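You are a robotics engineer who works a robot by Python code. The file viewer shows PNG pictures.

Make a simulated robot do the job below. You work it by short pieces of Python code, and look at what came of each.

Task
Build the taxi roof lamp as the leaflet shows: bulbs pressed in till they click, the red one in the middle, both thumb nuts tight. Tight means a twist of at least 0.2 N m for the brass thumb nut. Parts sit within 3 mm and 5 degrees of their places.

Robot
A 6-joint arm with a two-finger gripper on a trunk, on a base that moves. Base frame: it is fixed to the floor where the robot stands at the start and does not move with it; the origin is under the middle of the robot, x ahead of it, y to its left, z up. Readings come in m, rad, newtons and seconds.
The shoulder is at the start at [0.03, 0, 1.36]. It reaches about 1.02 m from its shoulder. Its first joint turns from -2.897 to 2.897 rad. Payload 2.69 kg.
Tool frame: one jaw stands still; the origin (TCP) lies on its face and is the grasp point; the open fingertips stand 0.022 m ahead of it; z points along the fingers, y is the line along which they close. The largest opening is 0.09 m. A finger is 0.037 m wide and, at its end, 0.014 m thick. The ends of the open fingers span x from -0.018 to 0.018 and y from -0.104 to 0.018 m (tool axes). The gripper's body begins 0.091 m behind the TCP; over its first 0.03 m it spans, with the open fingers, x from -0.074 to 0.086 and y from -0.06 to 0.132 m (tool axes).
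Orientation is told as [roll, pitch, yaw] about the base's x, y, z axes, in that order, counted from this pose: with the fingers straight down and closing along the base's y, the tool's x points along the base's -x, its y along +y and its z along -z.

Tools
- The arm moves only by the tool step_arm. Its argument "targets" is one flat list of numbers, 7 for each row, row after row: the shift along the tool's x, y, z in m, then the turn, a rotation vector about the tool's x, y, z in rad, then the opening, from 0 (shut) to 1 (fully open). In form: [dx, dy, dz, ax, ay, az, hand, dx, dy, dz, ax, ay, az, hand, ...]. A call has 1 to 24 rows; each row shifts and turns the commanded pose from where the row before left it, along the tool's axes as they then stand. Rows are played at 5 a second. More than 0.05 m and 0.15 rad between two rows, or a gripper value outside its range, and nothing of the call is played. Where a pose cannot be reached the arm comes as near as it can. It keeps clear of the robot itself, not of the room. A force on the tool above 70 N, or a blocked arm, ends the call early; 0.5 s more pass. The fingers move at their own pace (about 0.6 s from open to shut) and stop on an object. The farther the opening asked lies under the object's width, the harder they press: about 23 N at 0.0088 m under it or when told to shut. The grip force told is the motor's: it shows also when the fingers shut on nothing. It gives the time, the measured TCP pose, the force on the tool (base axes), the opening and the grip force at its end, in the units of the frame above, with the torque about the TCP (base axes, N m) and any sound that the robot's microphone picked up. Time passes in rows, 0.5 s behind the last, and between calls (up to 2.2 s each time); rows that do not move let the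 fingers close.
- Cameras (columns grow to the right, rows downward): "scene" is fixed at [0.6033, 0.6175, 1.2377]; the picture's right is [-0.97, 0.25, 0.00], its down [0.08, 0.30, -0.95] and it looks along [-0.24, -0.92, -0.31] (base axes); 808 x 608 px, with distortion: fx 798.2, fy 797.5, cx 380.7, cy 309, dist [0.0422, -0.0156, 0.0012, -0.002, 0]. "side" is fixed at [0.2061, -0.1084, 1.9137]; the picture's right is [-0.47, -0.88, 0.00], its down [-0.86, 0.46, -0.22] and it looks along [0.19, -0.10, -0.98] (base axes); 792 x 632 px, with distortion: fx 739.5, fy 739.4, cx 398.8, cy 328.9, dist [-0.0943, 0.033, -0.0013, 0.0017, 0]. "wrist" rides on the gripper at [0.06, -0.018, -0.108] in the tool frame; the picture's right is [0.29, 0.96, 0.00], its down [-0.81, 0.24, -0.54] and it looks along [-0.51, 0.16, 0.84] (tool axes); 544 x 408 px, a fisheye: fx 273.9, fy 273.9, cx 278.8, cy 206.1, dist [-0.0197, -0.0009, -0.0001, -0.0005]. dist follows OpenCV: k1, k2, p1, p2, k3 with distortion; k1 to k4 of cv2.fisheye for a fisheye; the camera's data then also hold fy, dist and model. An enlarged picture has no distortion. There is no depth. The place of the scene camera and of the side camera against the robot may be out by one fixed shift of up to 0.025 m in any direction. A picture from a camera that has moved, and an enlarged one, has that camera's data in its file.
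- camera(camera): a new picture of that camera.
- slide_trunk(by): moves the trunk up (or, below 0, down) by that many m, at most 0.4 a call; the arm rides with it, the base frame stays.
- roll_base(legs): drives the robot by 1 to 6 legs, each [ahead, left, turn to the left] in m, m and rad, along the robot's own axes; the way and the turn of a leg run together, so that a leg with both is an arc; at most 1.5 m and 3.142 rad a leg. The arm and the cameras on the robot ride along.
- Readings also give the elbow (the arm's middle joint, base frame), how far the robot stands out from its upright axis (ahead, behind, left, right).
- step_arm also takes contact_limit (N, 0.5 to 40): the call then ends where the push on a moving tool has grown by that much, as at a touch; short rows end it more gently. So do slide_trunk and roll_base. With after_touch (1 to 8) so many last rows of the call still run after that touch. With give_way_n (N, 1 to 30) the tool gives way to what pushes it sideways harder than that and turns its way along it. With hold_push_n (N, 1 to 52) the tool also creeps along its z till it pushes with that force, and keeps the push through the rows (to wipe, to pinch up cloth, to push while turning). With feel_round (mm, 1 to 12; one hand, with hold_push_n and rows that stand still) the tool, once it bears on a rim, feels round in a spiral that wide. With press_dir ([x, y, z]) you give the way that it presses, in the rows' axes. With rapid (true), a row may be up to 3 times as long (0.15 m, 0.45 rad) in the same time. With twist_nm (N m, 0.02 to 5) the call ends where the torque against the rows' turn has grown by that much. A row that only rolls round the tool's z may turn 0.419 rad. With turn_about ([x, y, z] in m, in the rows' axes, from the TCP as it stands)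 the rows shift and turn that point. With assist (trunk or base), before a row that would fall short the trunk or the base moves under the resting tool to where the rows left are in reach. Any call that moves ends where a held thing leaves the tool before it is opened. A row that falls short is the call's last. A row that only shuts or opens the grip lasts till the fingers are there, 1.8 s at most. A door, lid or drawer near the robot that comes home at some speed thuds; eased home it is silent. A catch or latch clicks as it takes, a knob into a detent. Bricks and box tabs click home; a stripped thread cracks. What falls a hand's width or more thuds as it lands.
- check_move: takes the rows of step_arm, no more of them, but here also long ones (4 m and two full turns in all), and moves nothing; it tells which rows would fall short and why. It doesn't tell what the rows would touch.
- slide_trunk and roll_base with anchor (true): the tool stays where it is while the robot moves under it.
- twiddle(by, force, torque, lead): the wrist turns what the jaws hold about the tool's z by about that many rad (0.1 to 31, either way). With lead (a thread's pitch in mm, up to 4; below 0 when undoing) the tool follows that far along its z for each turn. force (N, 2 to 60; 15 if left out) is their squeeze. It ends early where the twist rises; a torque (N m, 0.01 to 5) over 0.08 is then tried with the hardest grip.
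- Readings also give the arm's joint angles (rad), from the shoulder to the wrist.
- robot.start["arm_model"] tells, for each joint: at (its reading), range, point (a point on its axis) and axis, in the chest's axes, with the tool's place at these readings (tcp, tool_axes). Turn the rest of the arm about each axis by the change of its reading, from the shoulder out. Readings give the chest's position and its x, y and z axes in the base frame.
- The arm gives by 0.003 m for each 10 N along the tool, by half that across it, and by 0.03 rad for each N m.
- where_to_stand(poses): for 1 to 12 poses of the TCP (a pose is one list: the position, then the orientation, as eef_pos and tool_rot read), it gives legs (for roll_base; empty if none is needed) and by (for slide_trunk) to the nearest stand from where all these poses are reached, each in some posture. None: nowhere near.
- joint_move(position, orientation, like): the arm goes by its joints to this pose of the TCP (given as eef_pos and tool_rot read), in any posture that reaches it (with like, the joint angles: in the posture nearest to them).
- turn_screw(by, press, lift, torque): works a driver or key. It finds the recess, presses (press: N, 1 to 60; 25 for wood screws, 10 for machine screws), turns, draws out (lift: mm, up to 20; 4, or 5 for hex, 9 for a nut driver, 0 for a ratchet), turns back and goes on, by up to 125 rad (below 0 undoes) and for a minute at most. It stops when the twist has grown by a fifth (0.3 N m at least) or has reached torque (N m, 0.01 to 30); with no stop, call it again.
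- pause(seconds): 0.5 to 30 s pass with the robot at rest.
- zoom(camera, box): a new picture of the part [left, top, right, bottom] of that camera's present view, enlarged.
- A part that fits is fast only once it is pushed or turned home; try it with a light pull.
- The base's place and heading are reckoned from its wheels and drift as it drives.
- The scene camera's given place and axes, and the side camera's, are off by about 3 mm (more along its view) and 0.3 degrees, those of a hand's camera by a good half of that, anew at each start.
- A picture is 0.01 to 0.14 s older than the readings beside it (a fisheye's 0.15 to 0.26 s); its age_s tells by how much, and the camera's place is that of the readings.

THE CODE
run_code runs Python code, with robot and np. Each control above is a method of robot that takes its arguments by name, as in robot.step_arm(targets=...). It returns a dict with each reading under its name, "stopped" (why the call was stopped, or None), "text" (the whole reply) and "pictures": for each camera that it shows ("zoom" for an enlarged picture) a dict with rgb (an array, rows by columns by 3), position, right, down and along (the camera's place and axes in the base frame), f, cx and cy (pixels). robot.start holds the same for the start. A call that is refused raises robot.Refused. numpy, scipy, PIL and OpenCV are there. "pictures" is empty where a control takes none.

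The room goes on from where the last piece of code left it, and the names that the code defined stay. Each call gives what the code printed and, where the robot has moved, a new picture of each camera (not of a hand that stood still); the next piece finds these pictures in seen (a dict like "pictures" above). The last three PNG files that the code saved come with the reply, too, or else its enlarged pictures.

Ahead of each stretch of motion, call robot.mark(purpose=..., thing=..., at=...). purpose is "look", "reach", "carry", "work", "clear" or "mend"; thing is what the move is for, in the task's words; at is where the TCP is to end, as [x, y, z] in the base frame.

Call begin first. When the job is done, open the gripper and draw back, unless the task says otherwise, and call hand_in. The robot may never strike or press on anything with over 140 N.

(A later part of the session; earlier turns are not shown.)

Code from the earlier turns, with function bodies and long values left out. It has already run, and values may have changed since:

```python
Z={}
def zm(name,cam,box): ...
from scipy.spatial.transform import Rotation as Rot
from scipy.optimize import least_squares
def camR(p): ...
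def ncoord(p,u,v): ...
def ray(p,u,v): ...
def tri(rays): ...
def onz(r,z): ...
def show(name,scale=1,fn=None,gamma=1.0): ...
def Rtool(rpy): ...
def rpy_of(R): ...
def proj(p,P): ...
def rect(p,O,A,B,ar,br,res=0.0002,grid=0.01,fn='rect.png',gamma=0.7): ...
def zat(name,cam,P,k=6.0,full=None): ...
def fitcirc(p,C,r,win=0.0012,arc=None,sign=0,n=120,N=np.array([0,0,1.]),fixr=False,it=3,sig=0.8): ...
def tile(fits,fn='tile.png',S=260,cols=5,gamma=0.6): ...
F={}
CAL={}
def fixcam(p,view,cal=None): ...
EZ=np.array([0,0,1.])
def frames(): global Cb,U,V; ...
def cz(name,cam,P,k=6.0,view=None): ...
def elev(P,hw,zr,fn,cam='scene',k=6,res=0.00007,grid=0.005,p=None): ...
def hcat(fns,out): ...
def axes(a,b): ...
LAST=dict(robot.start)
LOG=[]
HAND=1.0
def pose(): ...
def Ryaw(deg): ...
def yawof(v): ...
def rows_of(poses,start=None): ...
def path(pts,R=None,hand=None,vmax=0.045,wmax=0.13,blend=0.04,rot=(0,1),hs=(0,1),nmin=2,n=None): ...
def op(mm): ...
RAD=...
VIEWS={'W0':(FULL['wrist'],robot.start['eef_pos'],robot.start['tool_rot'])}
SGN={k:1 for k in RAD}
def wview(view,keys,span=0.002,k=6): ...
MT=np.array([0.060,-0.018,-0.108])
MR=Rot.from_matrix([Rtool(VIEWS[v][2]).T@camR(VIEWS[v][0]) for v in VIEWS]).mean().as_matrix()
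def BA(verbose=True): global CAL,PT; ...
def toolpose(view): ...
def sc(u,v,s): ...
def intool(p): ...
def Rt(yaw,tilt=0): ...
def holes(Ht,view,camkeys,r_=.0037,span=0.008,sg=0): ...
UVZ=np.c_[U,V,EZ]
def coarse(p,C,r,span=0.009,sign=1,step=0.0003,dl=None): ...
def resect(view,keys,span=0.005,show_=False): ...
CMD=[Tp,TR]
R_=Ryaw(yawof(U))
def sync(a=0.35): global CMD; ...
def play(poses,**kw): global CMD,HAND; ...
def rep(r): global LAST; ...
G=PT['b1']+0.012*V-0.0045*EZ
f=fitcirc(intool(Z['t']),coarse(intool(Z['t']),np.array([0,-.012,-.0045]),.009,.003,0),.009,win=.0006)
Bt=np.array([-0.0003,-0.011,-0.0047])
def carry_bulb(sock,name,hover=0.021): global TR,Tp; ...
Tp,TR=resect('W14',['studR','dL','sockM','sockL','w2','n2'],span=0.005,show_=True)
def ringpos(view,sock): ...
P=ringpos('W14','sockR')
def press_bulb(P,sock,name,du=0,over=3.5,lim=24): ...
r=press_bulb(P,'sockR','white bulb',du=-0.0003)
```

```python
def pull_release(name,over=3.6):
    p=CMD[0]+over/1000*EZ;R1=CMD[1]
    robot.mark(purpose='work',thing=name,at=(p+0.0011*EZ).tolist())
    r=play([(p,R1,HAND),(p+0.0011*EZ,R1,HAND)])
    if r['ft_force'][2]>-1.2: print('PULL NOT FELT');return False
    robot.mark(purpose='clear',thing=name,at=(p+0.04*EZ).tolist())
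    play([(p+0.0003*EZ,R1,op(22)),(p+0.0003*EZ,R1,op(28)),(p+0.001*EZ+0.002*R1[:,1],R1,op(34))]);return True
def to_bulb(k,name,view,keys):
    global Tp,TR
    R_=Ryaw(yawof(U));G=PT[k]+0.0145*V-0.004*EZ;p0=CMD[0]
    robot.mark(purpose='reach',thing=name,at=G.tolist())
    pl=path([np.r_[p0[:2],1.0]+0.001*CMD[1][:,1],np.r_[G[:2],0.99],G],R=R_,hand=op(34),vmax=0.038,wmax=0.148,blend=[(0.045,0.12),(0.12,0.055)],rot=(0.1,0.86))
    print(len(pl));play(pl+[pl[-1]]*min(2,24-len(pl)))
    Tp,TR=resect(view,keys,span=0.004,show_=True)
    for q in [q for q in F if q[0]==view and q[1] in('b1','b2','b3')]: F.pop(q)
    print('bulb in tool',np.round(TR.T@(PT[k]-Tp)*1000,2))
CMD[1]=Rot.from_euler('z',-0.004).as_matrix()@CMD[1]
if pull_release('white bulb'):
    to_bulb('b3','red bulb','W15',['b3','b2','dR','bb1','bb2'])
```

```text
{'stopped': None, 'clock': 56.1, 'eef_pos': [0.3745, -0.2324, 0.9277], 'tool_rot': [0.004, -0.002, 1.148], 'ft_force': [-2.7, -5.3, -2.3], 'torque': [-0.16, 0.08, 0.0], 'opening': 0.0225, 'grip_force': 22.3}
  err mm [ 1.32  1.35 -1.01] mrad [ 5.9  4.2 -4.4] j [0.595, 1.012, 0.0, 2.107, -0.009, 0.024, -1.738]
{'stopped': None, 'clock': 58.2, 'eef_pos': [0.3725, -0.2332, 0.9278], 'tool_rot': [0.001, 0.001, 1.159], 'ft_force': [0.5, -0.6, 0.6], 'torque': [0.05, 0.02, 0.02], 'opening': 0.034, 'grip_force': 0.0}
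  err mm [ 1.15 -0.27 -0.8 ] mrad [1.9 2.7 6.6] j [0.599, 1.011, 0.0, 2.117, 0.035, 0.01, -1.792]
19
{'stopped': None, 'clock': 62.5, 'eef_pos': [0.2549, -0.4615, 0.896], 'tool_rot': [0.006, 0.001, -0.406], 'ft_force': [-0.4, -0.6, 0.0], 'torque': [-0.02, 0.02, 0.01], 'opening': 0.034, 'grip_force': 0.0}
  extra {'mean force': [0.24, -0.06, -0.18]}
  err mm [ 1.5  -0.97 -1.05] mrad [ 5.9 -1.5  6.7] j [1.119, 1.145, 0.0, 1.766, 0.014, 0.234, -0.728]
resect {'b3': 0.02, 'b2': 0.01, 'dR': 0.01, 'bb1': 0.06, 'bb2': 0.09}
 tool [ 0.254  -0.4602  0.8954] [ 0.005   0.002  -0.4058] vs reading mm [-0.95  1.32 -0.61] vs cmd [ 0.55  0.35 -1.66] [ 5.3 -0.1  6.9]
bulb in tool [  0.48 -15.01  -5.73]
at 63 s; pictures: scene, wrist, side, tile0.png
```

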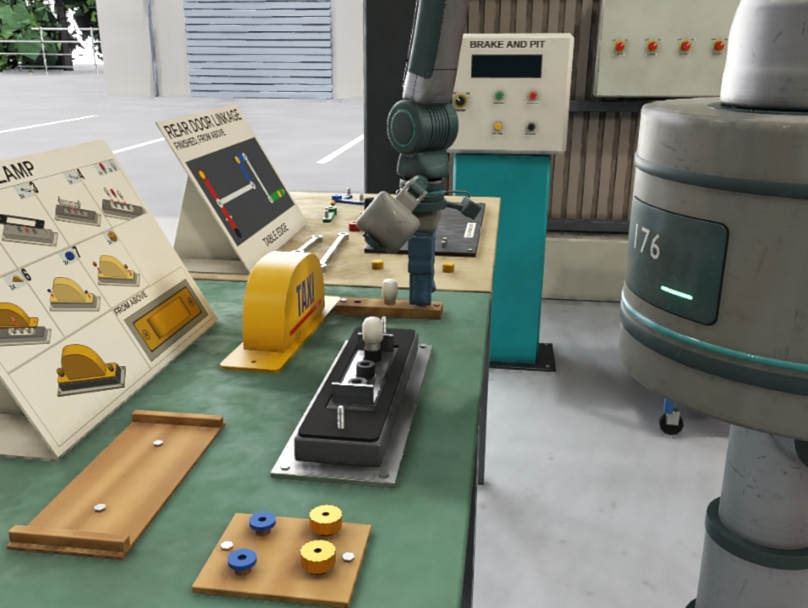

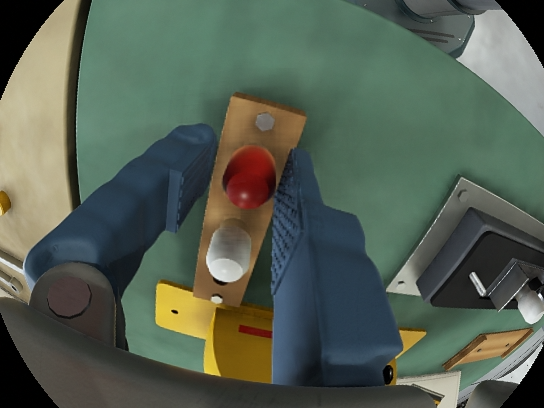

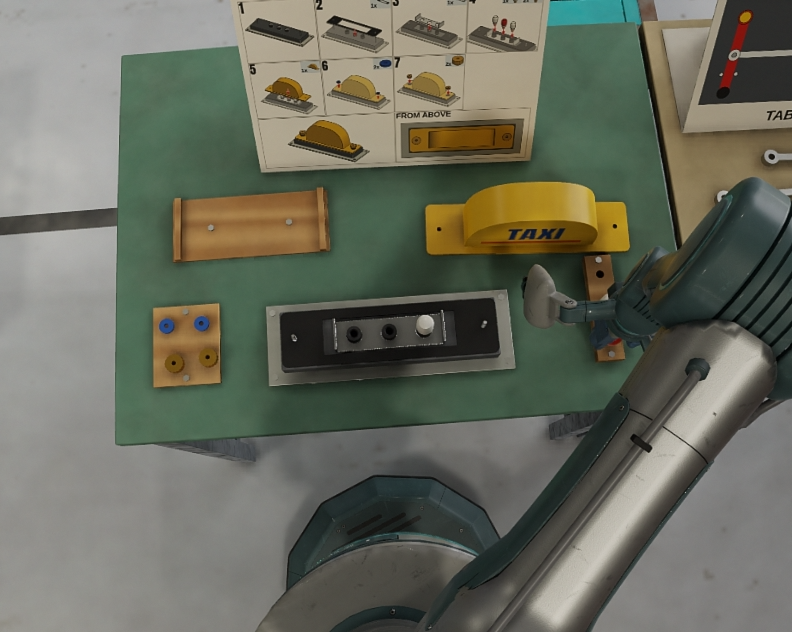

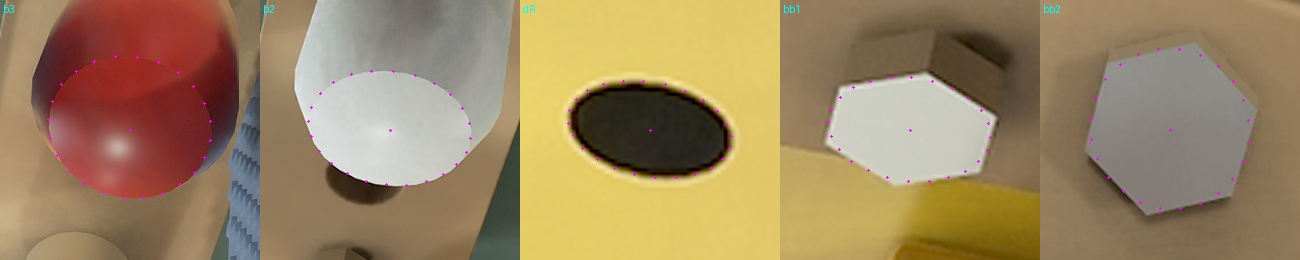

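```python
Bt=np.array([0,-0.011,-0.005])
def grab_bulb(k,name):
    sync(0.4);R_=Ryaw(yawof(U))
    G=PT[k]+0.0114*V-0.005*EZ
    robot.mark(purpose='reach',thing=name,at=G.tolist())
    r=play([((Tp+G)/2,R_,op(31)),(G,R_,op(27.5)),(G,R_,op(24)),(G,R_,op(20.5)),(G,R_,op(17)),(G,R_,op(13.5))])
    return 0.021<r['opening']<0.024
def carry_bulb(sock,name,hover=0.019,zc=1.02):
    p0=CMD[0].copy();R_=Ryaw(yawof(V))
    G=PT[sock]+(0.036+hover)*EZ-R_@Bt
    robot.mark(purpose='carry',thing=name,at=(G-hover*EZ).tolist())
    R1=CMD[1];up=[(p0+z*EZ,R1,HAND) for z in(0.002,0.007,0.015)]
    CMD[0]=up[-1][0]
    pl=path([np.r_[p0[:2],1.0],np.r_[G[:2],zc],G],R=R_,vmax=0.04,wmax=0.148,blend=[(0.045,0.1),(0.1,0.045)],rot=(0.1,0.88))
    CMD[0]=p0
    pl=up+[q for q in pl if np.linalg.norm(q[0]-up[-1][0])>0.009]
    print(len(pl))
    return play(pl+[pl[-1]]*2)
if grab_bulb('b3','red bulb'):
    r=carry_bulb('sockM','red bulb')
    Tp,TR=resect('W16',['studL','sockL','w2','n2','w1','n1'],span=0.005,show_=True)
    P=ringpos('W16','sockM')
    _=elev(PT['sockM'],0.03,(0.885,0.965),'e1.png',res=0.0001)
```

```text
{'stopped': None, 'clock': 64.2, 'eef_pos': [0.2523, -0.4639, 0.8972], 'tool_rot': [0.002, -0.004, -0.407], 'ft_force': [1.2, -1.3, -0.6], 'torque': [-0.03, 0.03, -0.05], 'opening': 0.0225, 'grip_force': 22.4}
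  extra {'mean force': [0.06, -0.02, 0.08]}
  err mm [ 0.14 -0.53  1.15] mrad [ 0.2 -4.5  5.8] j [1.126, 1.143, 0.0, 1.765, 0.014, 0.23, -0.733]
20
{'stopped': None, 'clock': 68.6, 'eef_pos': [0.3928, -0.1882, 0.9473], 'tool_rot': [0.0, -0.001, 1.163], 'ft_force': [-0.6, 0.0, -0.4], 'torque': [0.02, -0.02, -0.02], 'opening': 0.0225, 'grip_force': 22.1}
  extra {'mean force': [0.56, 0.01, -0.26]}
  err mm [-0.54  0.12  0.29] mrad [ 0.9 -0.4  5. ] j [0.48, 0.958, 0.0, 2.154, 0.014, 0.028, -1.655]
resect {'studL': 2.19, 'sockL': 0.13, 'w2': 0.12, 'n2': 0.06, 'w1': 0.01, 'n1': 0.06}
 tool [ 0.3925 -0.1885  0.9492] [0.0002 0.0018 1.1631] vs reading mm [-0.31 -0.3   1.95] vs cmd [-0.85 -0.17  2.23] [-1.6  0.9  5.1]
ring [-0.9  -0.26 55.88] 0.12 in tool [ -0.18 -10.81  -3.64]
at 69 s; pictures: scene, wrist, side, tile0.png, tile.png, e1.png
```

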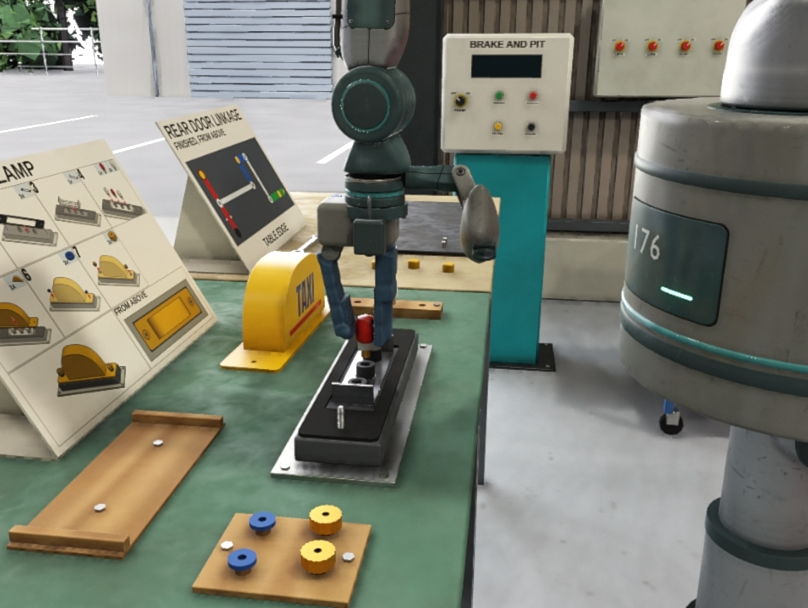

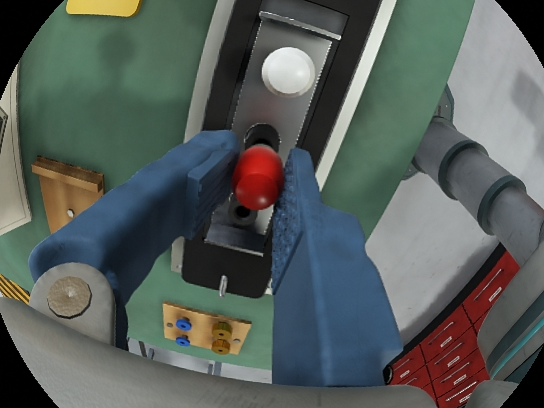

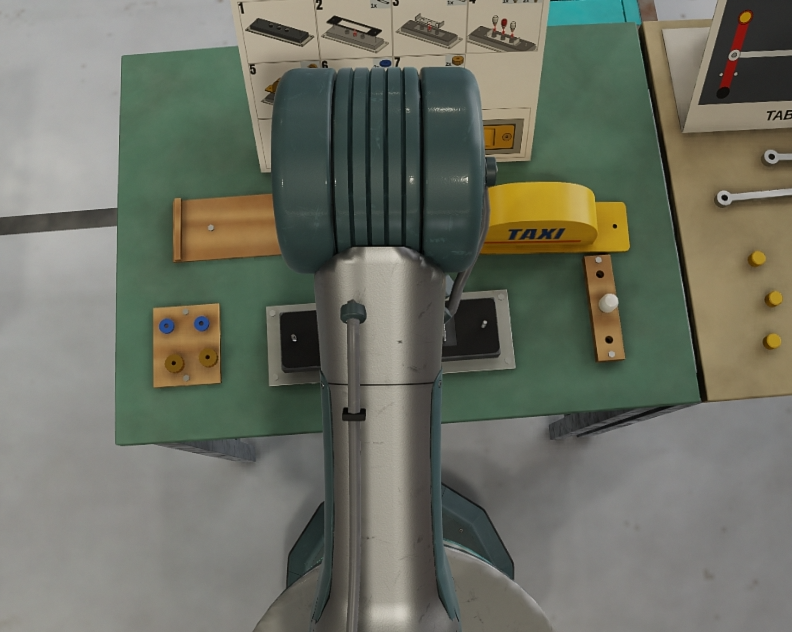

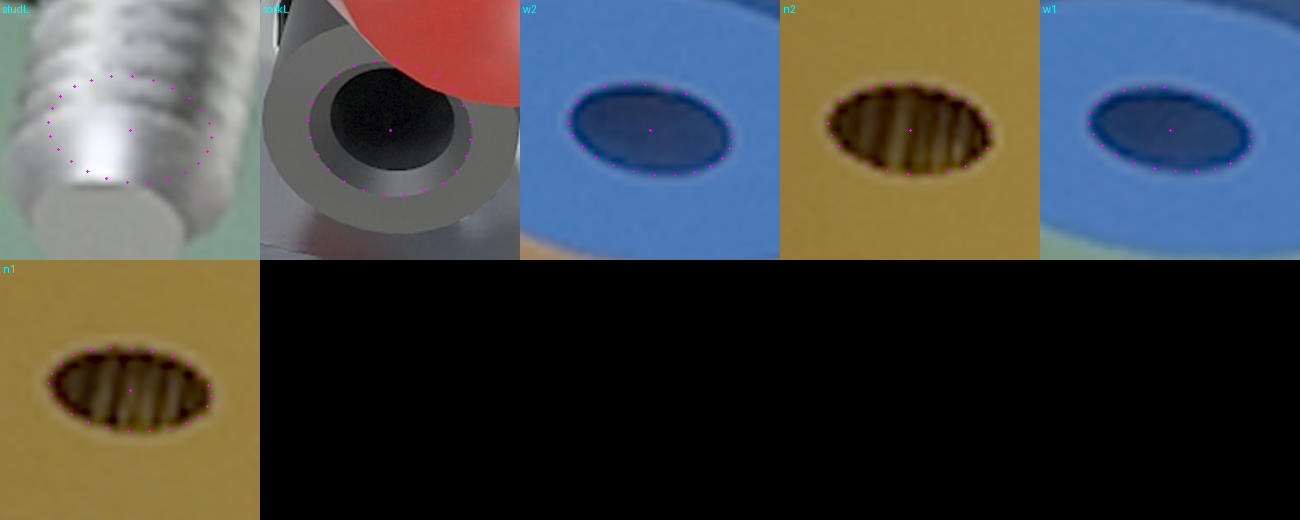

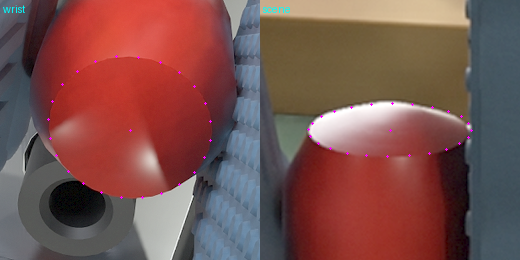

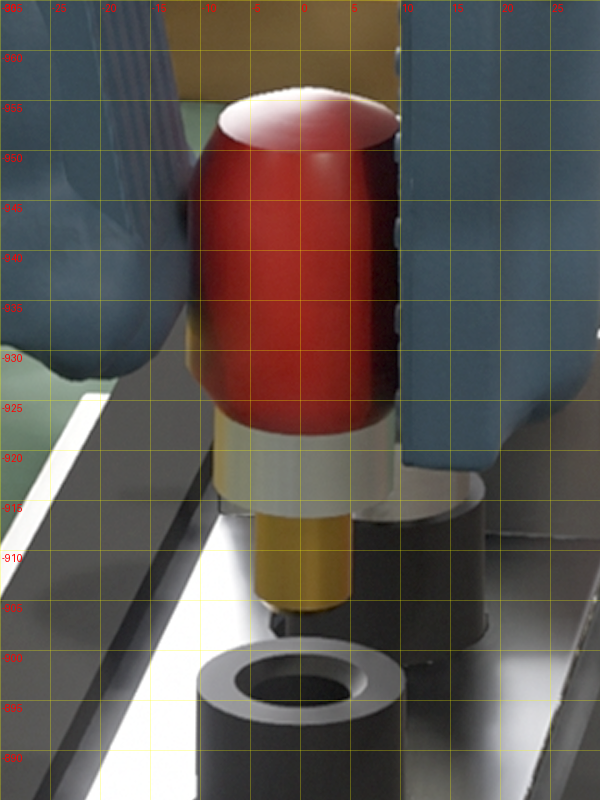

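```python
for k in 'RML': PT['b'+k]=PT['sock'+k]+0.036*EZ;RAD['b'+k]=0.009;SGN['b'+k]=0
Tp,TR=resect('W16',['bR','sockL','w2','n2','w1','n1','gb2'],span=0.005)
P=ringpos('W16','sockM')
assert np.linalg.norm(TR.T@(P-Tp)-Bt)<0.0025
r=press_bulb(P,'sockM','red bulb',du=-0.0004)
_=elev(PT['sockM'],0.03,(0.885,0.945),'e1.png',res=0.0001)
```

```text
resect {'bR': 2.39, 'sockL': 0.79, 'w2': 0.03, 'n2': 0.07, 'w1': 0.08, 'n1': 0.09, 'gb2': 0.26}
 tool [ 0.3917 -0.1872  0.9474] [-0.0029 -0.002   1.1599] vs reading mm [-1.07  1.    0.14] vs cmd [-1.61  1.12  0.43] [ 0.6 -3.5  1.8]
ring [-1.45 -0.32 55.86] 0.43 in tool [  0.72 -11.49  -5.4 ]
{'stopped': None, 'clock': 71.3, 'eef_pos': [0.395, -0.1873, 0.9284], 'tool_rot': [0.003, 0.0, 1.162], 'ft_force': [-2.5, 2.8, 15.0], 'torque': [0.01, 0.04, 0.06], 'opening': 0.0225, 'grip_force': 22.3}
  extra {'heard': 'snap'}
  err mm [2.2  0.03 4.38] mrad [1.7 0.3 3.4] j [0.478, 1.011, 0.0, 2.121, 0.017, 0.012, -1.658]
at 71 s; pictures: scene, wrist, side, tile.png, e1.png
```

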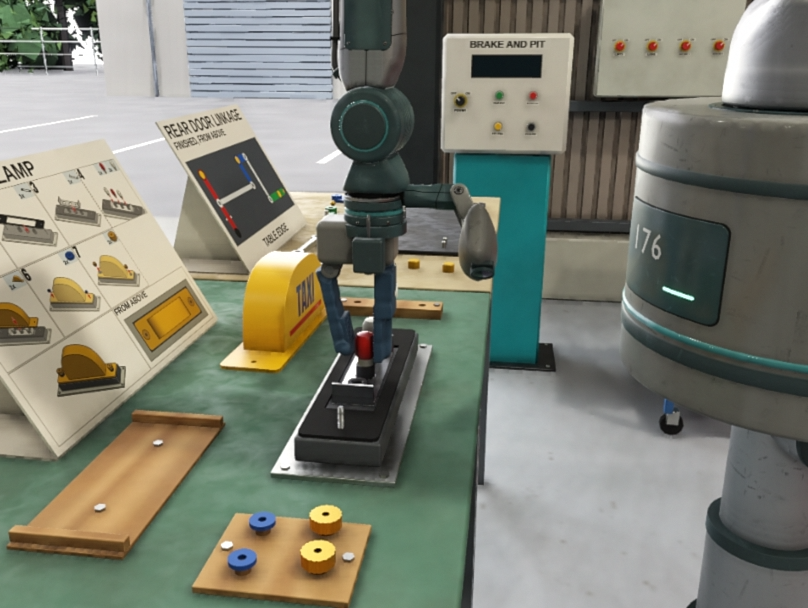

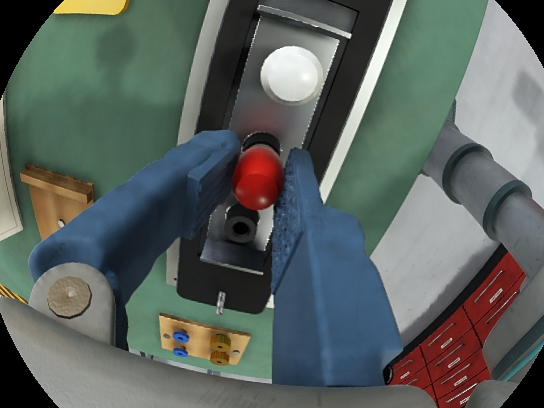

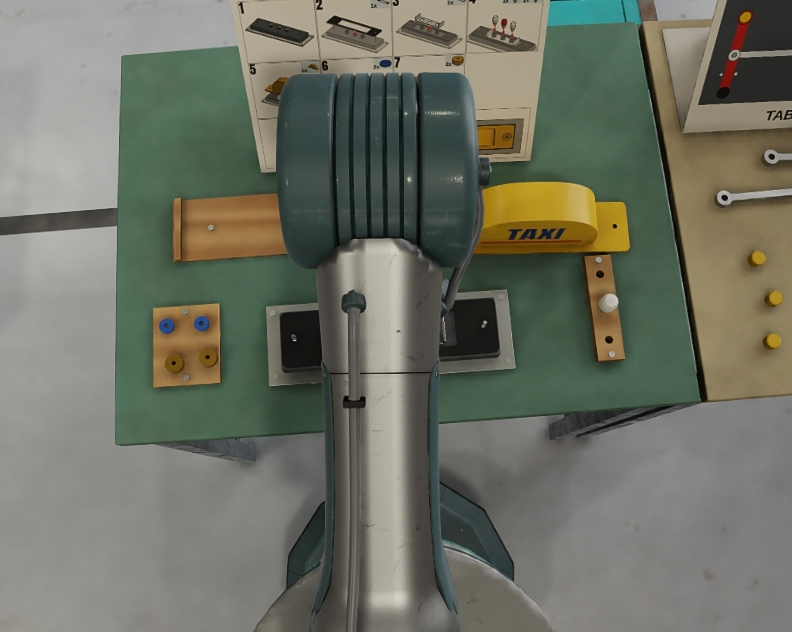

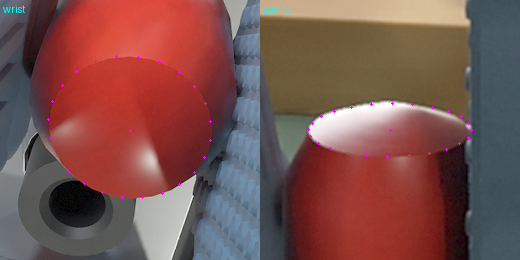

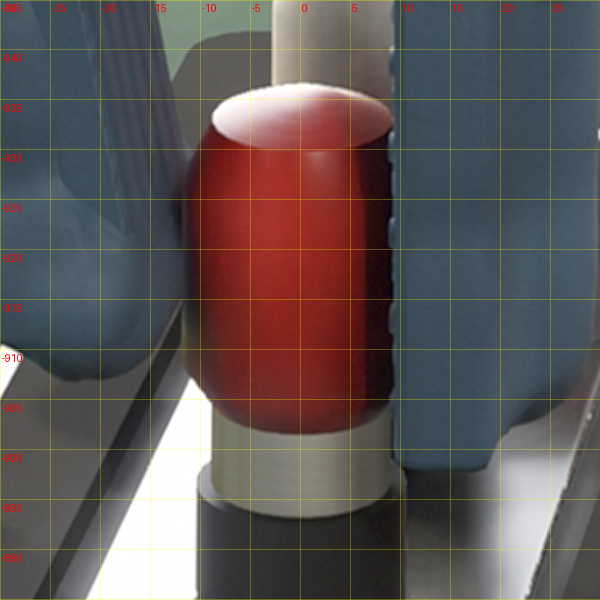

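```python
for k in [k for k in F if k[0]=='W16']: F.pop(k)
if pull_release('red bulb',over=4.5):
    to_bulb('b2','white bulb','W17',['b2','dR','bb1','bb2'])
    fl=[]
    for k in('bR','bM'):
        p=cz('t','side',PT[k]);f=fitcirc(p,PT[k],.009,win=.0008);fl.append((k,f));print(k,np.round((f['C']-PT[k])@UVZ*1000,2),f['r'])
    tile(fl)
```

```text
{'stopped': None, 'clock': 71.8, 'eef_pos': [0.3951, -0.1874, 0.9284], 'tool_rot': [0.006, -0.001, 1.163], 'ft_force': [-1.5, 1.9, -0.7], 'torque': [0.07, 0.09, 0.03], 'opening': 0.0225, 'grip_force': 22.5}
  err mm [ 2.3  -0.07 -1.22] mrad [3.8 2.7 4.4] j [0.478, 1.009, 0.0, 2.122, 0.017, 0.014, -1.658]
PULL NOT FELT
at 72 s; pictures: scene, wrist, side
```

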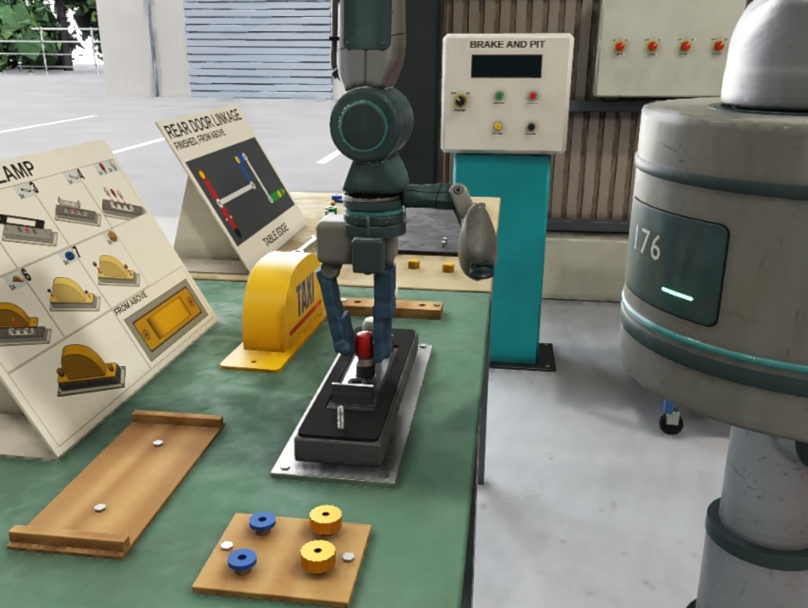

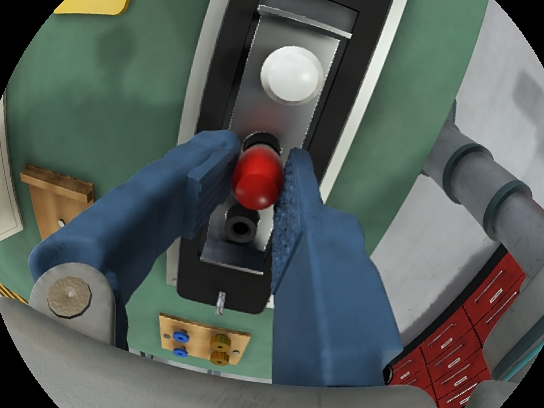

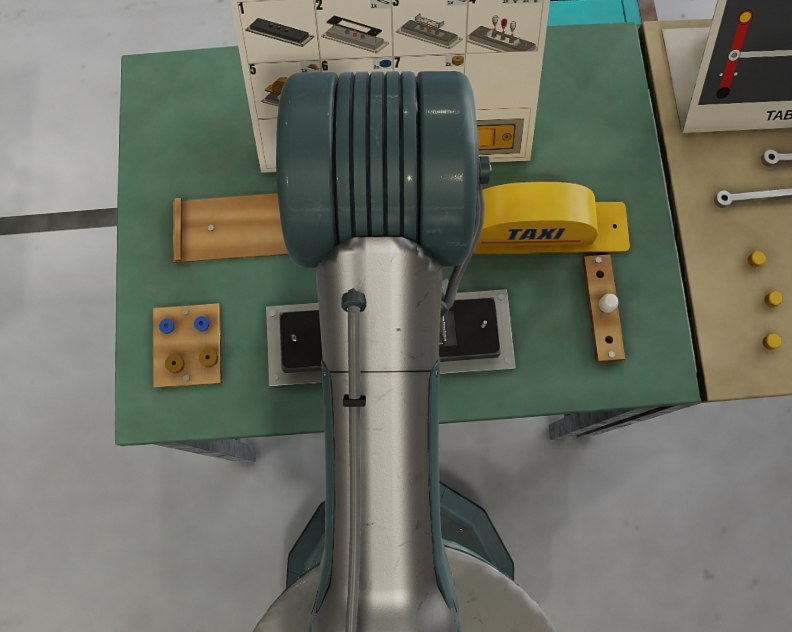

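```python
def pull_release(name,steps):
    p=CMD[0].copy();R1=CMD[1]
    robot.mark(purpose='work',thing=name,at=(p+steps[-1]/1000*EZ).tolist())
    r=play([(p+s/1000*EZ,R1,HAND) for s in steps])
    if r['ft_force'][2]>-1.2: print('PULL NOT FELT');return False
    p=CMD[0]-0.0009*EZ
    robot.mark(purpose='clear',thing=name,at=(p+0.04*EZ).tolist())
    play([(p,R1,op(22)),(p,R1,op(28)),(p+0.001*EZ+0.002*R1[:,1],R1,op(34))]);return True
if pull_release('red bulb',[1.0]):
    CMD[0]=0.5*(CMD[0]+pose()[0])
    to_bulb('b2','white bulb','W17',['b2','dR','bb1','bb2'])
    fl=[]
    for k in('bR','bM'):
        p=cz('t','side',PT[k]);f=fitcirc(p,PT[k],.009,win=.0008);fl.append((k,f));print(k,np.round((f['C']-PT[k])@UVZ*1000,2),f['r'])
    tile(fl)
```

```text
{'stopped': None, 'clock': 72.2, 'eef_pos': [0.3951, -0.1873, 0.9284], 'tool_rot': [0.006, 0.0, 1.162], 'ft_force': [0.5, 1.7, -8.0], 'torque': [0.06, 0.04, 0.05], 'opening': 0.0225, 'grip_force': 22.2}
  err mm [ 2.3   0.03 -2.22] mrad [2.9 3.1 3.4] j [0.478, 1.007, 0.0, 2.124, 0.021, 0.012, -1.662]
{'stopped': None, 'clock': 74.7, 'eef_pos': [0.3934, -0.1877, 0.9306], 'tool_rot': [0.002, 0.002, 1.166], 'ft_force': [0.2, -0.3, 0.0], 'torque': [0.0, -0.02, -0.04], 'opening': 0.0335, 'grip_force': 0.0}
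  extra {'heard': 'pop'}
  err mm [ 2.43 -1.17 -0.12] mrad [-0.6  0.2  7.4] j [0.48, 1.004, 0.0, 2.131, 0.028, 0.007, -1.672]
19
{'stopped': None, 'clock': 79.0, 'eef_pos': [0.2993, -0.4803, 0.8965], 'tool_rot': [-0.002, 0.002, -0.411], 'ft_force': [0.1, 0.5, 0.5], 'torque': [-0.02, 0.0, -0.02], 'opening': 0.0335, 'grip_force': 0.1}
  extra {'mean force': [0.02, -0.3, -0.12]}
  err mm [ 0.1   0.29 -0.55] mrad [-1.   2.6  1.8] j [1.059, 1.175, 0.0, 1.641, -0.005, 0.323, -0.642]
resect {'b2': 0.01, 'dR': 0.02, 'bb1': 0.07, 'bb2': 0.03}
 tool [ 0.2987 -0.4802  0.8973] [-0.0026  0.0005 -0.4114] vs reading mm [-0.56  0.1   0.78] vs cmd [-0.46  0.39  0.23] [-2.2  1.5  1.4]
bulb in tool [ -0.55 -14.68  -3.73]
bR [0.1 0.  0. ] 0.00897776605709387
bM [ 0.71 -0.04  0.  ] 0.008985141033221858
at 79 s; pictures: scene, wrist, side, tile0.png, tile.png
```

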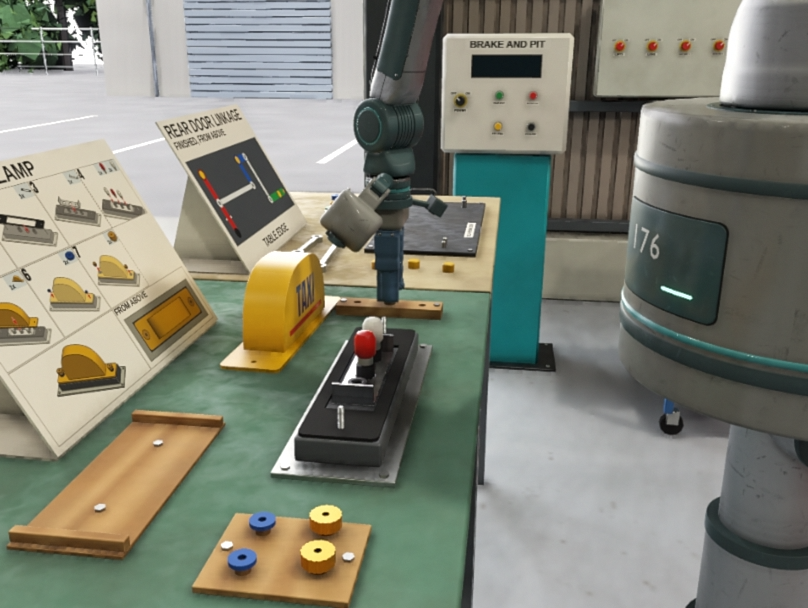

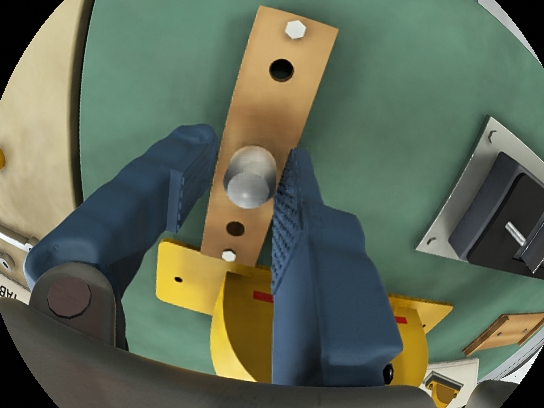

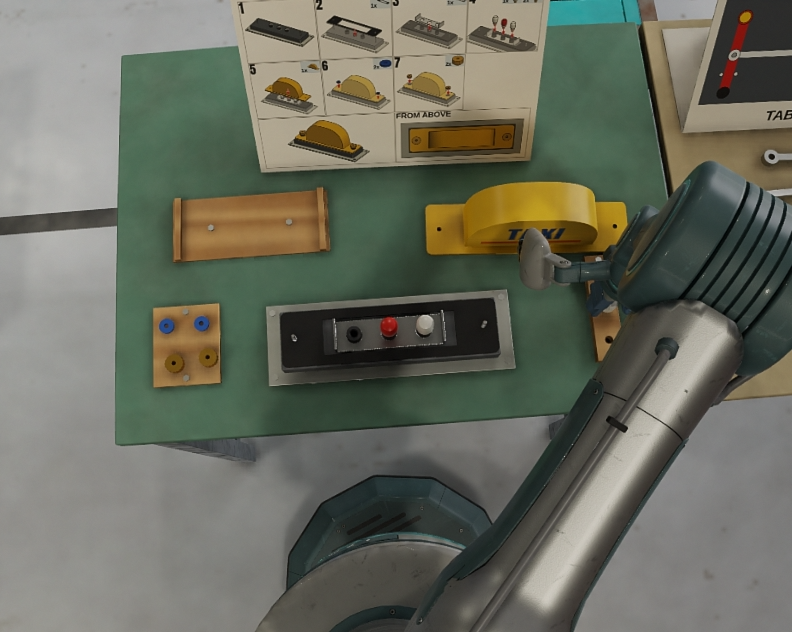

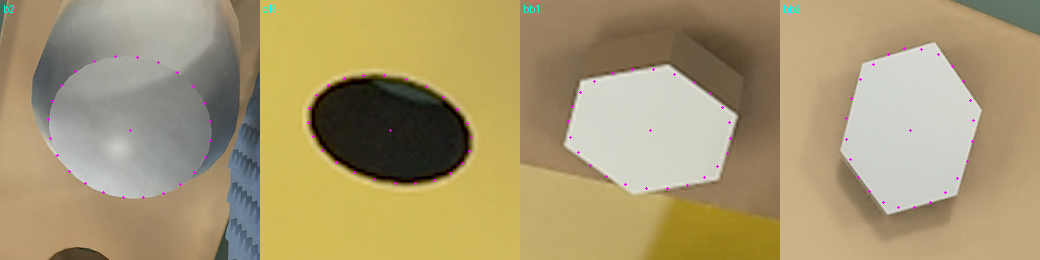

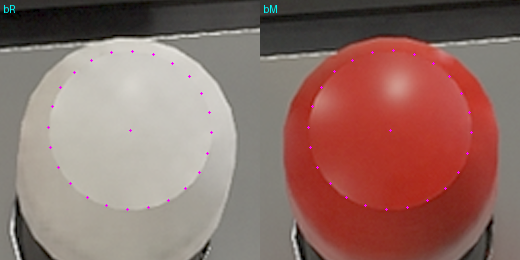

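```python
_=elev(PT['sockM'],0.03,(0.885,0.955),'e1.png',res=0.0001)
def ring2(k):
    rr=[];fl=[]
    for cam in('side','scene'):
        p=cz('t',cam,PT[k]);f=fitcirc(p,coarse(p,PT[k],.009,.008 if cam=='scene' else .001,0),.009,win=.0007,arc=(-100,100) if cam=='scene' else None);rr.append(ray(p,*f['uv']));fl.append((cam,f))
    P,e=tri(rr);print(k,np.round((P-PT[k])@UVZ*1000,2),round(e[0]*1000,2));tile(fl);return P
PM=ring2('bM')
```

```text
bM [ 0.36 -0.04  1.37] 0.03
at 79 s; pictures: e1.png, tile.png
```

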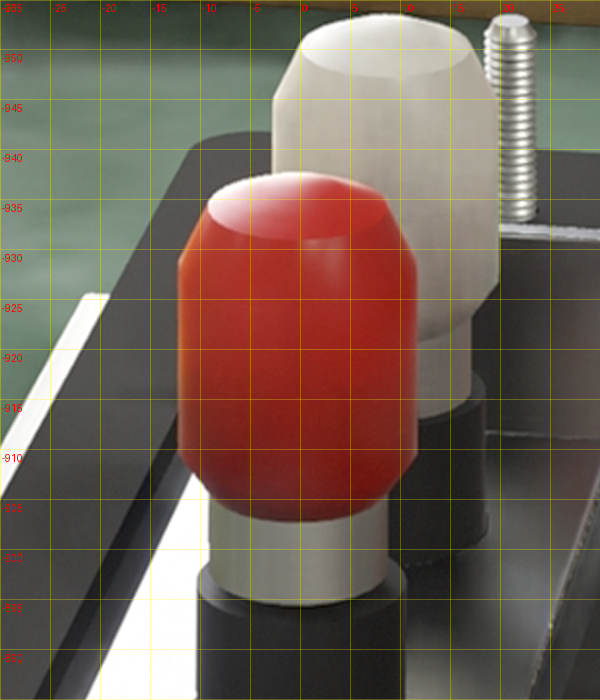

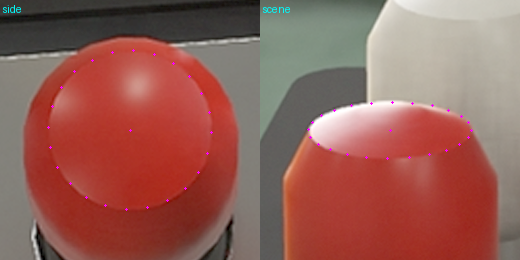

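```python
PT['bMx']=PM;RAD['bMx']=.009;SGN['bMx']=0
def resect(view,keys,span=0.005,show_=False,keep=False):
    CAL.pop(view,None)
    for k in [k for k in F if k[0]==view]: F.pop(k)
    w=robot.camera(camera='wrist')['pictures']['wrist'];VIEWS[view]=(w,LAST['eef_pos'],LAST['tool_rot'])
    o,R=np.array(w['position']),camR(w);tp,tR=pose()
    raw={key:cz(f'{view}_{key}','wrist',PT[key],k=6,view=view)['raw'] for key in keys}
    def find(span):
        fl=[];obs=[]
        for key in keys:
            p=fixcam(raw[key],view); r_=RAD.get(key,0.0045)
            C=coarse(p,PT[key],r_,span,SGN.get(key,-1),step=min(0.0003,span/5))
            f=fitcirc(p,C,r_,win=0.0006 if r_>0.0025 else 0.0003,it=3 if r_>0.0025 else 1);fl.append((key,f))
            if abs(f['r']/r_-1)>0.07 or f['res']>0.15 or coarse.score<0.4: continue
            obs.append((key,ncoord(p,*f['uv']),(0.06 if key in RAD else 0.15)*1e-3))
        return fl,obs
    def errs(x,obs):
        d=CAL['wrist']+x;out=[];RR=R@Rot.from_rotvec(d[3:]).as_matrix()
        for k,n,s in obs:
            dd=RR@n;e=PT[k]-o-R@d[:3];out.append((e-dd*(e@dd))/s)
        return out
    def res(x,obs):
        out=errs(x,obs)
        out.append(x/np.array([.0009]*3+[.002]*3));out.append((o+R@x[:3]-tp-tR@MT)/0.0008)
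        out.append(Rot.from_matrix(R@Rot.from_rotvec(x[3:]).as_matrix()@MR.T@tR.T).as_rotvec()/0.002)
        return np.concatenate(out)
    import itertools
    def solve(obs):
        best=None
        for nd in range(0,min(3,max(len(obs)-1,1))):
            for dr in itertools.combinations(range(len(obs)),nd):
                ob=[q for i,q in enumerate(obs) if i not in dr]
                s=least_squares(res,np.zeros(6),x_scale=1e-3,args=(ob,));c=s.cost+7*nd
                if best is None or c<best[0]: best=(c,s.x,ob)
        CAL[view]=best[1];return best[2]
    fl,obs=find(span);solve(obs);fl,obs=find(0.0009);used=solve(obs)
    print('resect',{k:round(float(np.linalg.norm(e)*sg*1000),2) for (k,_,sg),e in zip(used,errs(CAL[view],used))},'unused',[k for k in keys if k not in[u[0] for u in used]])
    if show_: tile(fl,fn='tile0.png',S=200,cols=7)
    P,Q=toolpose(view);print(' tool',P,rpy_of(Q),'vs reading mm',np.round((P-tp)*1000,2),'vs cmd',np.round((P-CMD[0])*1000,2),np.round(Rot.from_matrix(Q@CMD[1].T).as_rotvec()*1000,1));return P,Q
if grab_bulb('b2','white bulb'):
    r=carry_bulb('sockL','white bulb')
    Tp,TR=resect('W18',['studL','bMx','w2','n2','w1','n1','gb2'],span=0.005,show_=True)
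    P=ringpos('W18','sockL')
    _=elev(PT['sockL'],0.03,(0.885,0.965),'e1.png',res=0.0001)
```

```text
{'stopped': None, 'clock': 80.8, 'eef_pos': [0.3, -0.4853, 0.896], 'tool_rot': [0.0, 0.007, -0.411], 'ft_force': [-0.1, 0.1, 1.1], 'torque': [0.0, 0.04, -0.02], 'opening': 0.0224, 'grip_force': 22.8}
  extra {'mean force': [-0.15, 0.3, 0.55]}
  err mm [ 2.04 -1.88 -0.05] mrad [2.8 6.4 1.7] j [1.063, 1.185, 0.0, 1.618, -0.01, 0.342, -0.641]
20
{'stopped': None, 'clock': 85.3, 'eef_pos': [0.4163, -0.1449, 0.9471], 'tool_rot': [0.0, -0.002, 1.162], 'ft_force': [0.1, -0.2, 0.7], 'torque': [0.0, 0.02, 0.0], 'opening': 0.0224, 'grip_force': 22.6}
  extra {'mean force': [0.42, 0.12, -0.3]}
  err mm [ 2.92 -2.4   0.08] mrad [ 1.8 -0.8  4. ] j [0.358, 0.96, 0.0, 2.147, 0.0, 0.033, -1.52]
resect {'studL': 0.04, 'bMx': 0.02, 'w2': 0.05, 'n2': 0.09, 'w1': 0.04, 'n1': 0.06, 'gb2': 0.03} unused []
 tool [ 0.4147 -0.1439  0.9473] [-0.0001 -0.0006  1.1637] vs reading mm [-1.59  1.03  0.18] vs cmd [ 1.33 -1.37  0.26] [ 0.5 -0.3  5.7]
ring [ 1.72 -1.89 55.93] 0.08 in tool [  1.23 -10.95  -5.67]
at 85 s; pictures: scene, wrist, side, tile0.png, tile.png, e1.png
```

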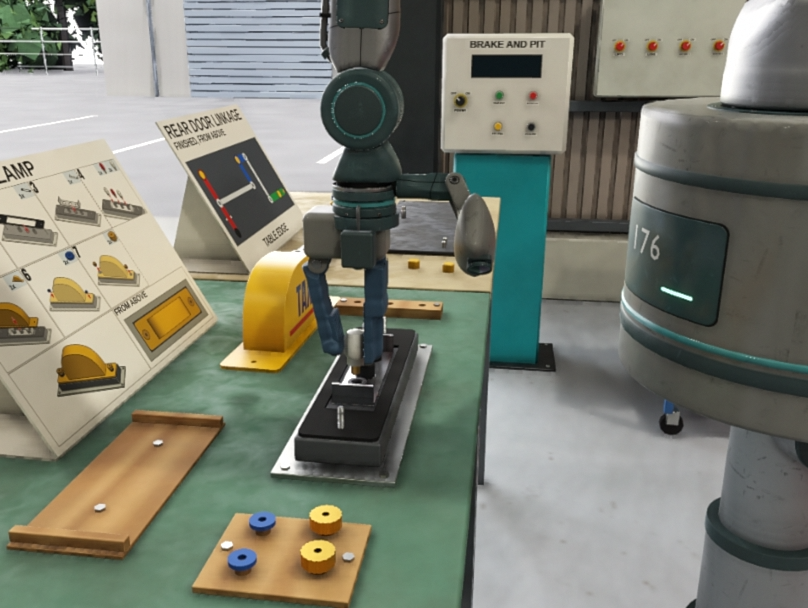

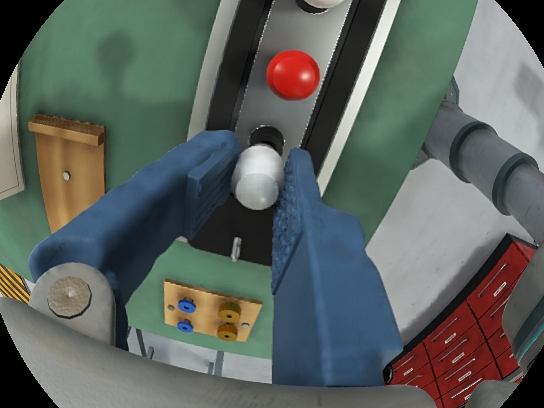

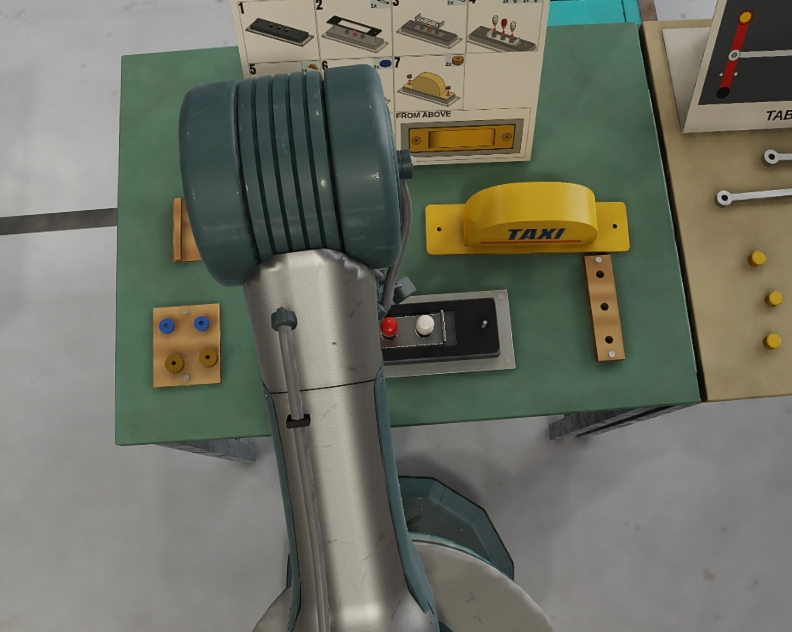

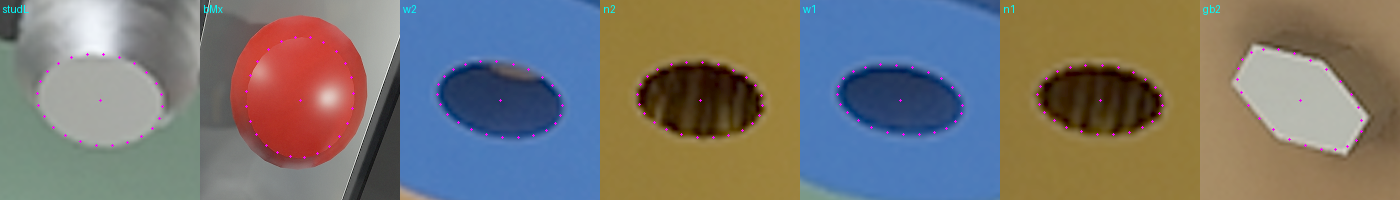

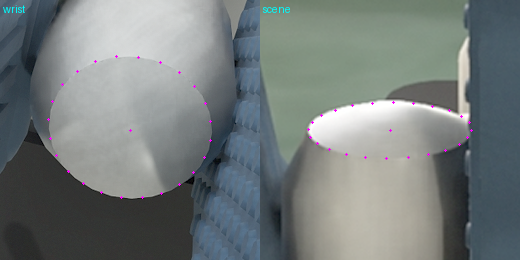

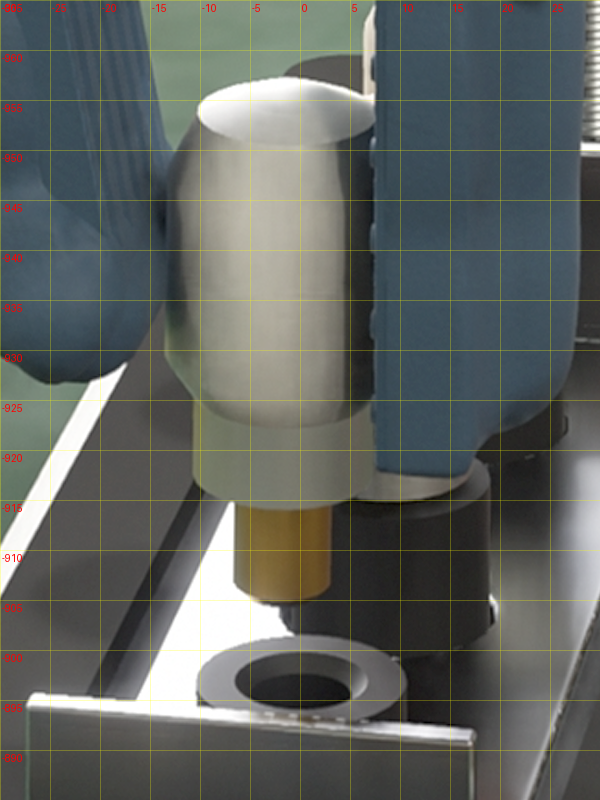

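```python
r=press_bulb(P,'sockL','white bulb',du=-0.0004)
_=elev(PT['sockL'],0.03,(0.885,0.945),'e1.png',res=0.0001)
```

```text
{'stopped': None, 'clock': 87.9, 'eef_pos': [0.4138, -0.1421, 0.9281], 'tool_rot': [0.0, -0.002, 1.162], 'ft_force': [2.9, 1.1, 10.1], 'torque': [0.03, 0.0, 0.02], 'opening': 0.0224, 'grip_force': 21.7}
  extra {'heard': 'snap'}
  err mm [ 0.28 -0.81  4.35] mrad [ 2.2 -1.   2.3] j [0.354, 1.011, 0.0, 2.128, -0.012, 0.0, -1.504]
at 88 s; pictures: scene, wrist, side, e1.png
```

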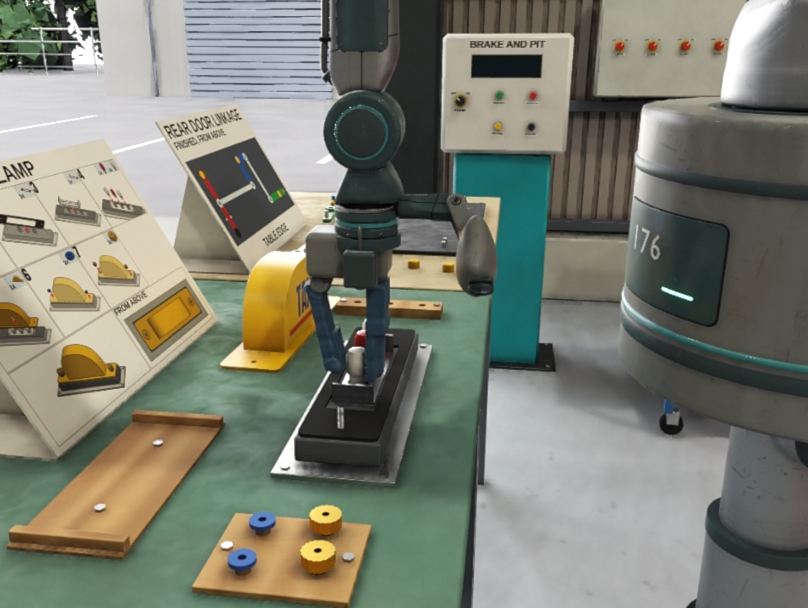

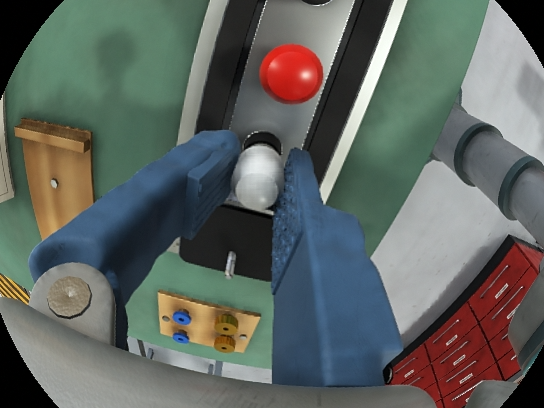

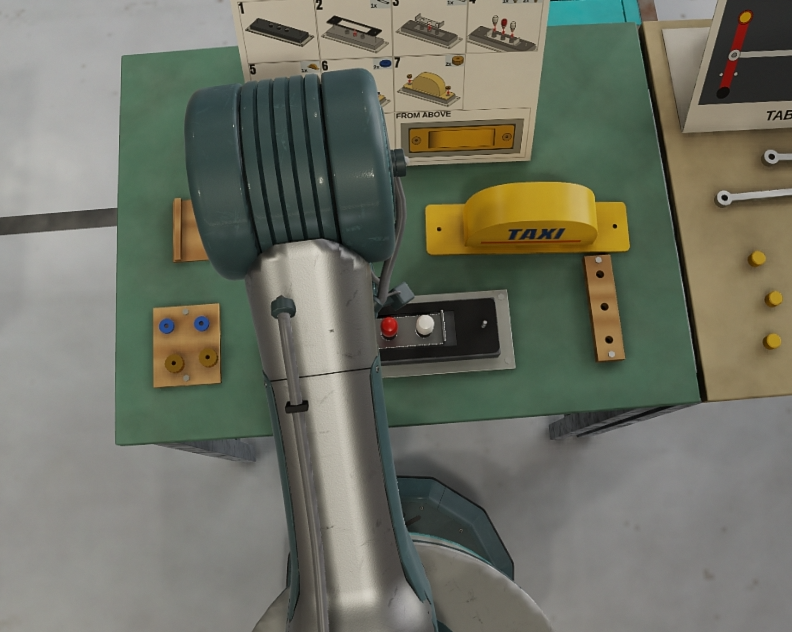

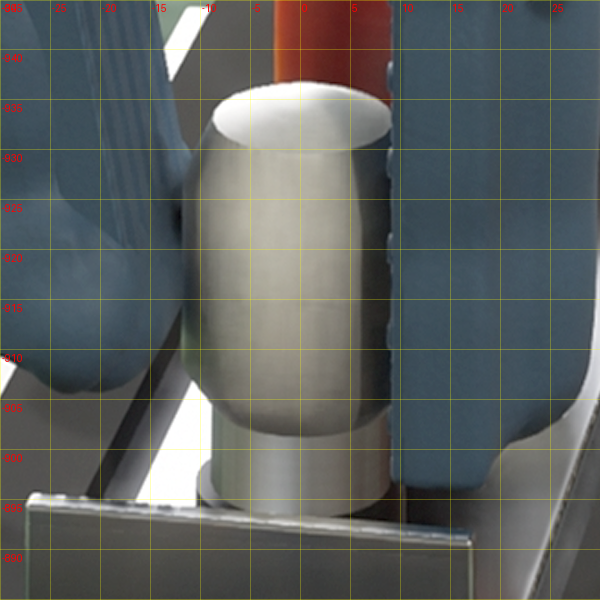

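```python
def pull_release(name):
    p=CMD[0].copy();R1=CMD[1];n0=LAST['ft_force'][2]/3.4/1000
    robot.mark(purpose='work',thing=name,at=(p+(n0+.0007)*EZ).tolist())
    r=play([(p+s*EZ,R1,HAND) for s in(n0,n0+.0007,n0+.0007)])
    if r['ft_force'][2]>-0.8 or 'heard' in r: print('PULL NOT FELT');return False
    p=CMD[0]-0.0007*EZ
    robot.mark(purpose='clear',thing=name,at=(p+0.04*EZ).tolist())
    r=play([(p,R1,op(22)),(p,R1,op(28)),(p+0.001*EZ+0.002*R1[:,1],R1,op(34))]);return 'heard' not in r
if pull_release('white bulb'):
    R_=Ryaw(yawof(V));G=PM-0.0145*U-0.004*EZ;p0=CMD[0].copy()
    robot.mark(purpose='mend',thing='red bulb',at=G.tolist())
    pl=path([p0+0.05*EZ-0.001*U,G+0.05*EZ,G],R=R_,vmax=0.02,blend=[(0.02,0.025),(0.025,0.02)])
    print(len(pl));play(pl+[pl[-1]]*2)
    Tp,TR=resect('W19',['studL','bMx','bL','bR','w2','n2','gb2'],span=0.004,show_=True)
    print('bulb in tool',np.round(TR.T@(PM-Tp)*1000,2))
```

```text
{'stopped': None, 'clock': 88.6, 'eef_pos': [0.4138, -0.1421, 0.928], 'tool_rot': [-0.001, -0.002, 1.162], 'ft_force': [4.7, 1.8, 0.9], 'torque': [0.05, 0.01, 0.05], 'opening': 0.0224, 'grip_force': 22.6}
  err mm [ 0.28 -0.81  0.58] mrad [ 1.8 -1.9  2.3] j [0.354, 1.009, 0.0, 2.131, -0.014, -0.003, -1.504]
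PULL NOT FELT
at 89 s; pictures: scene, wrist, side
```

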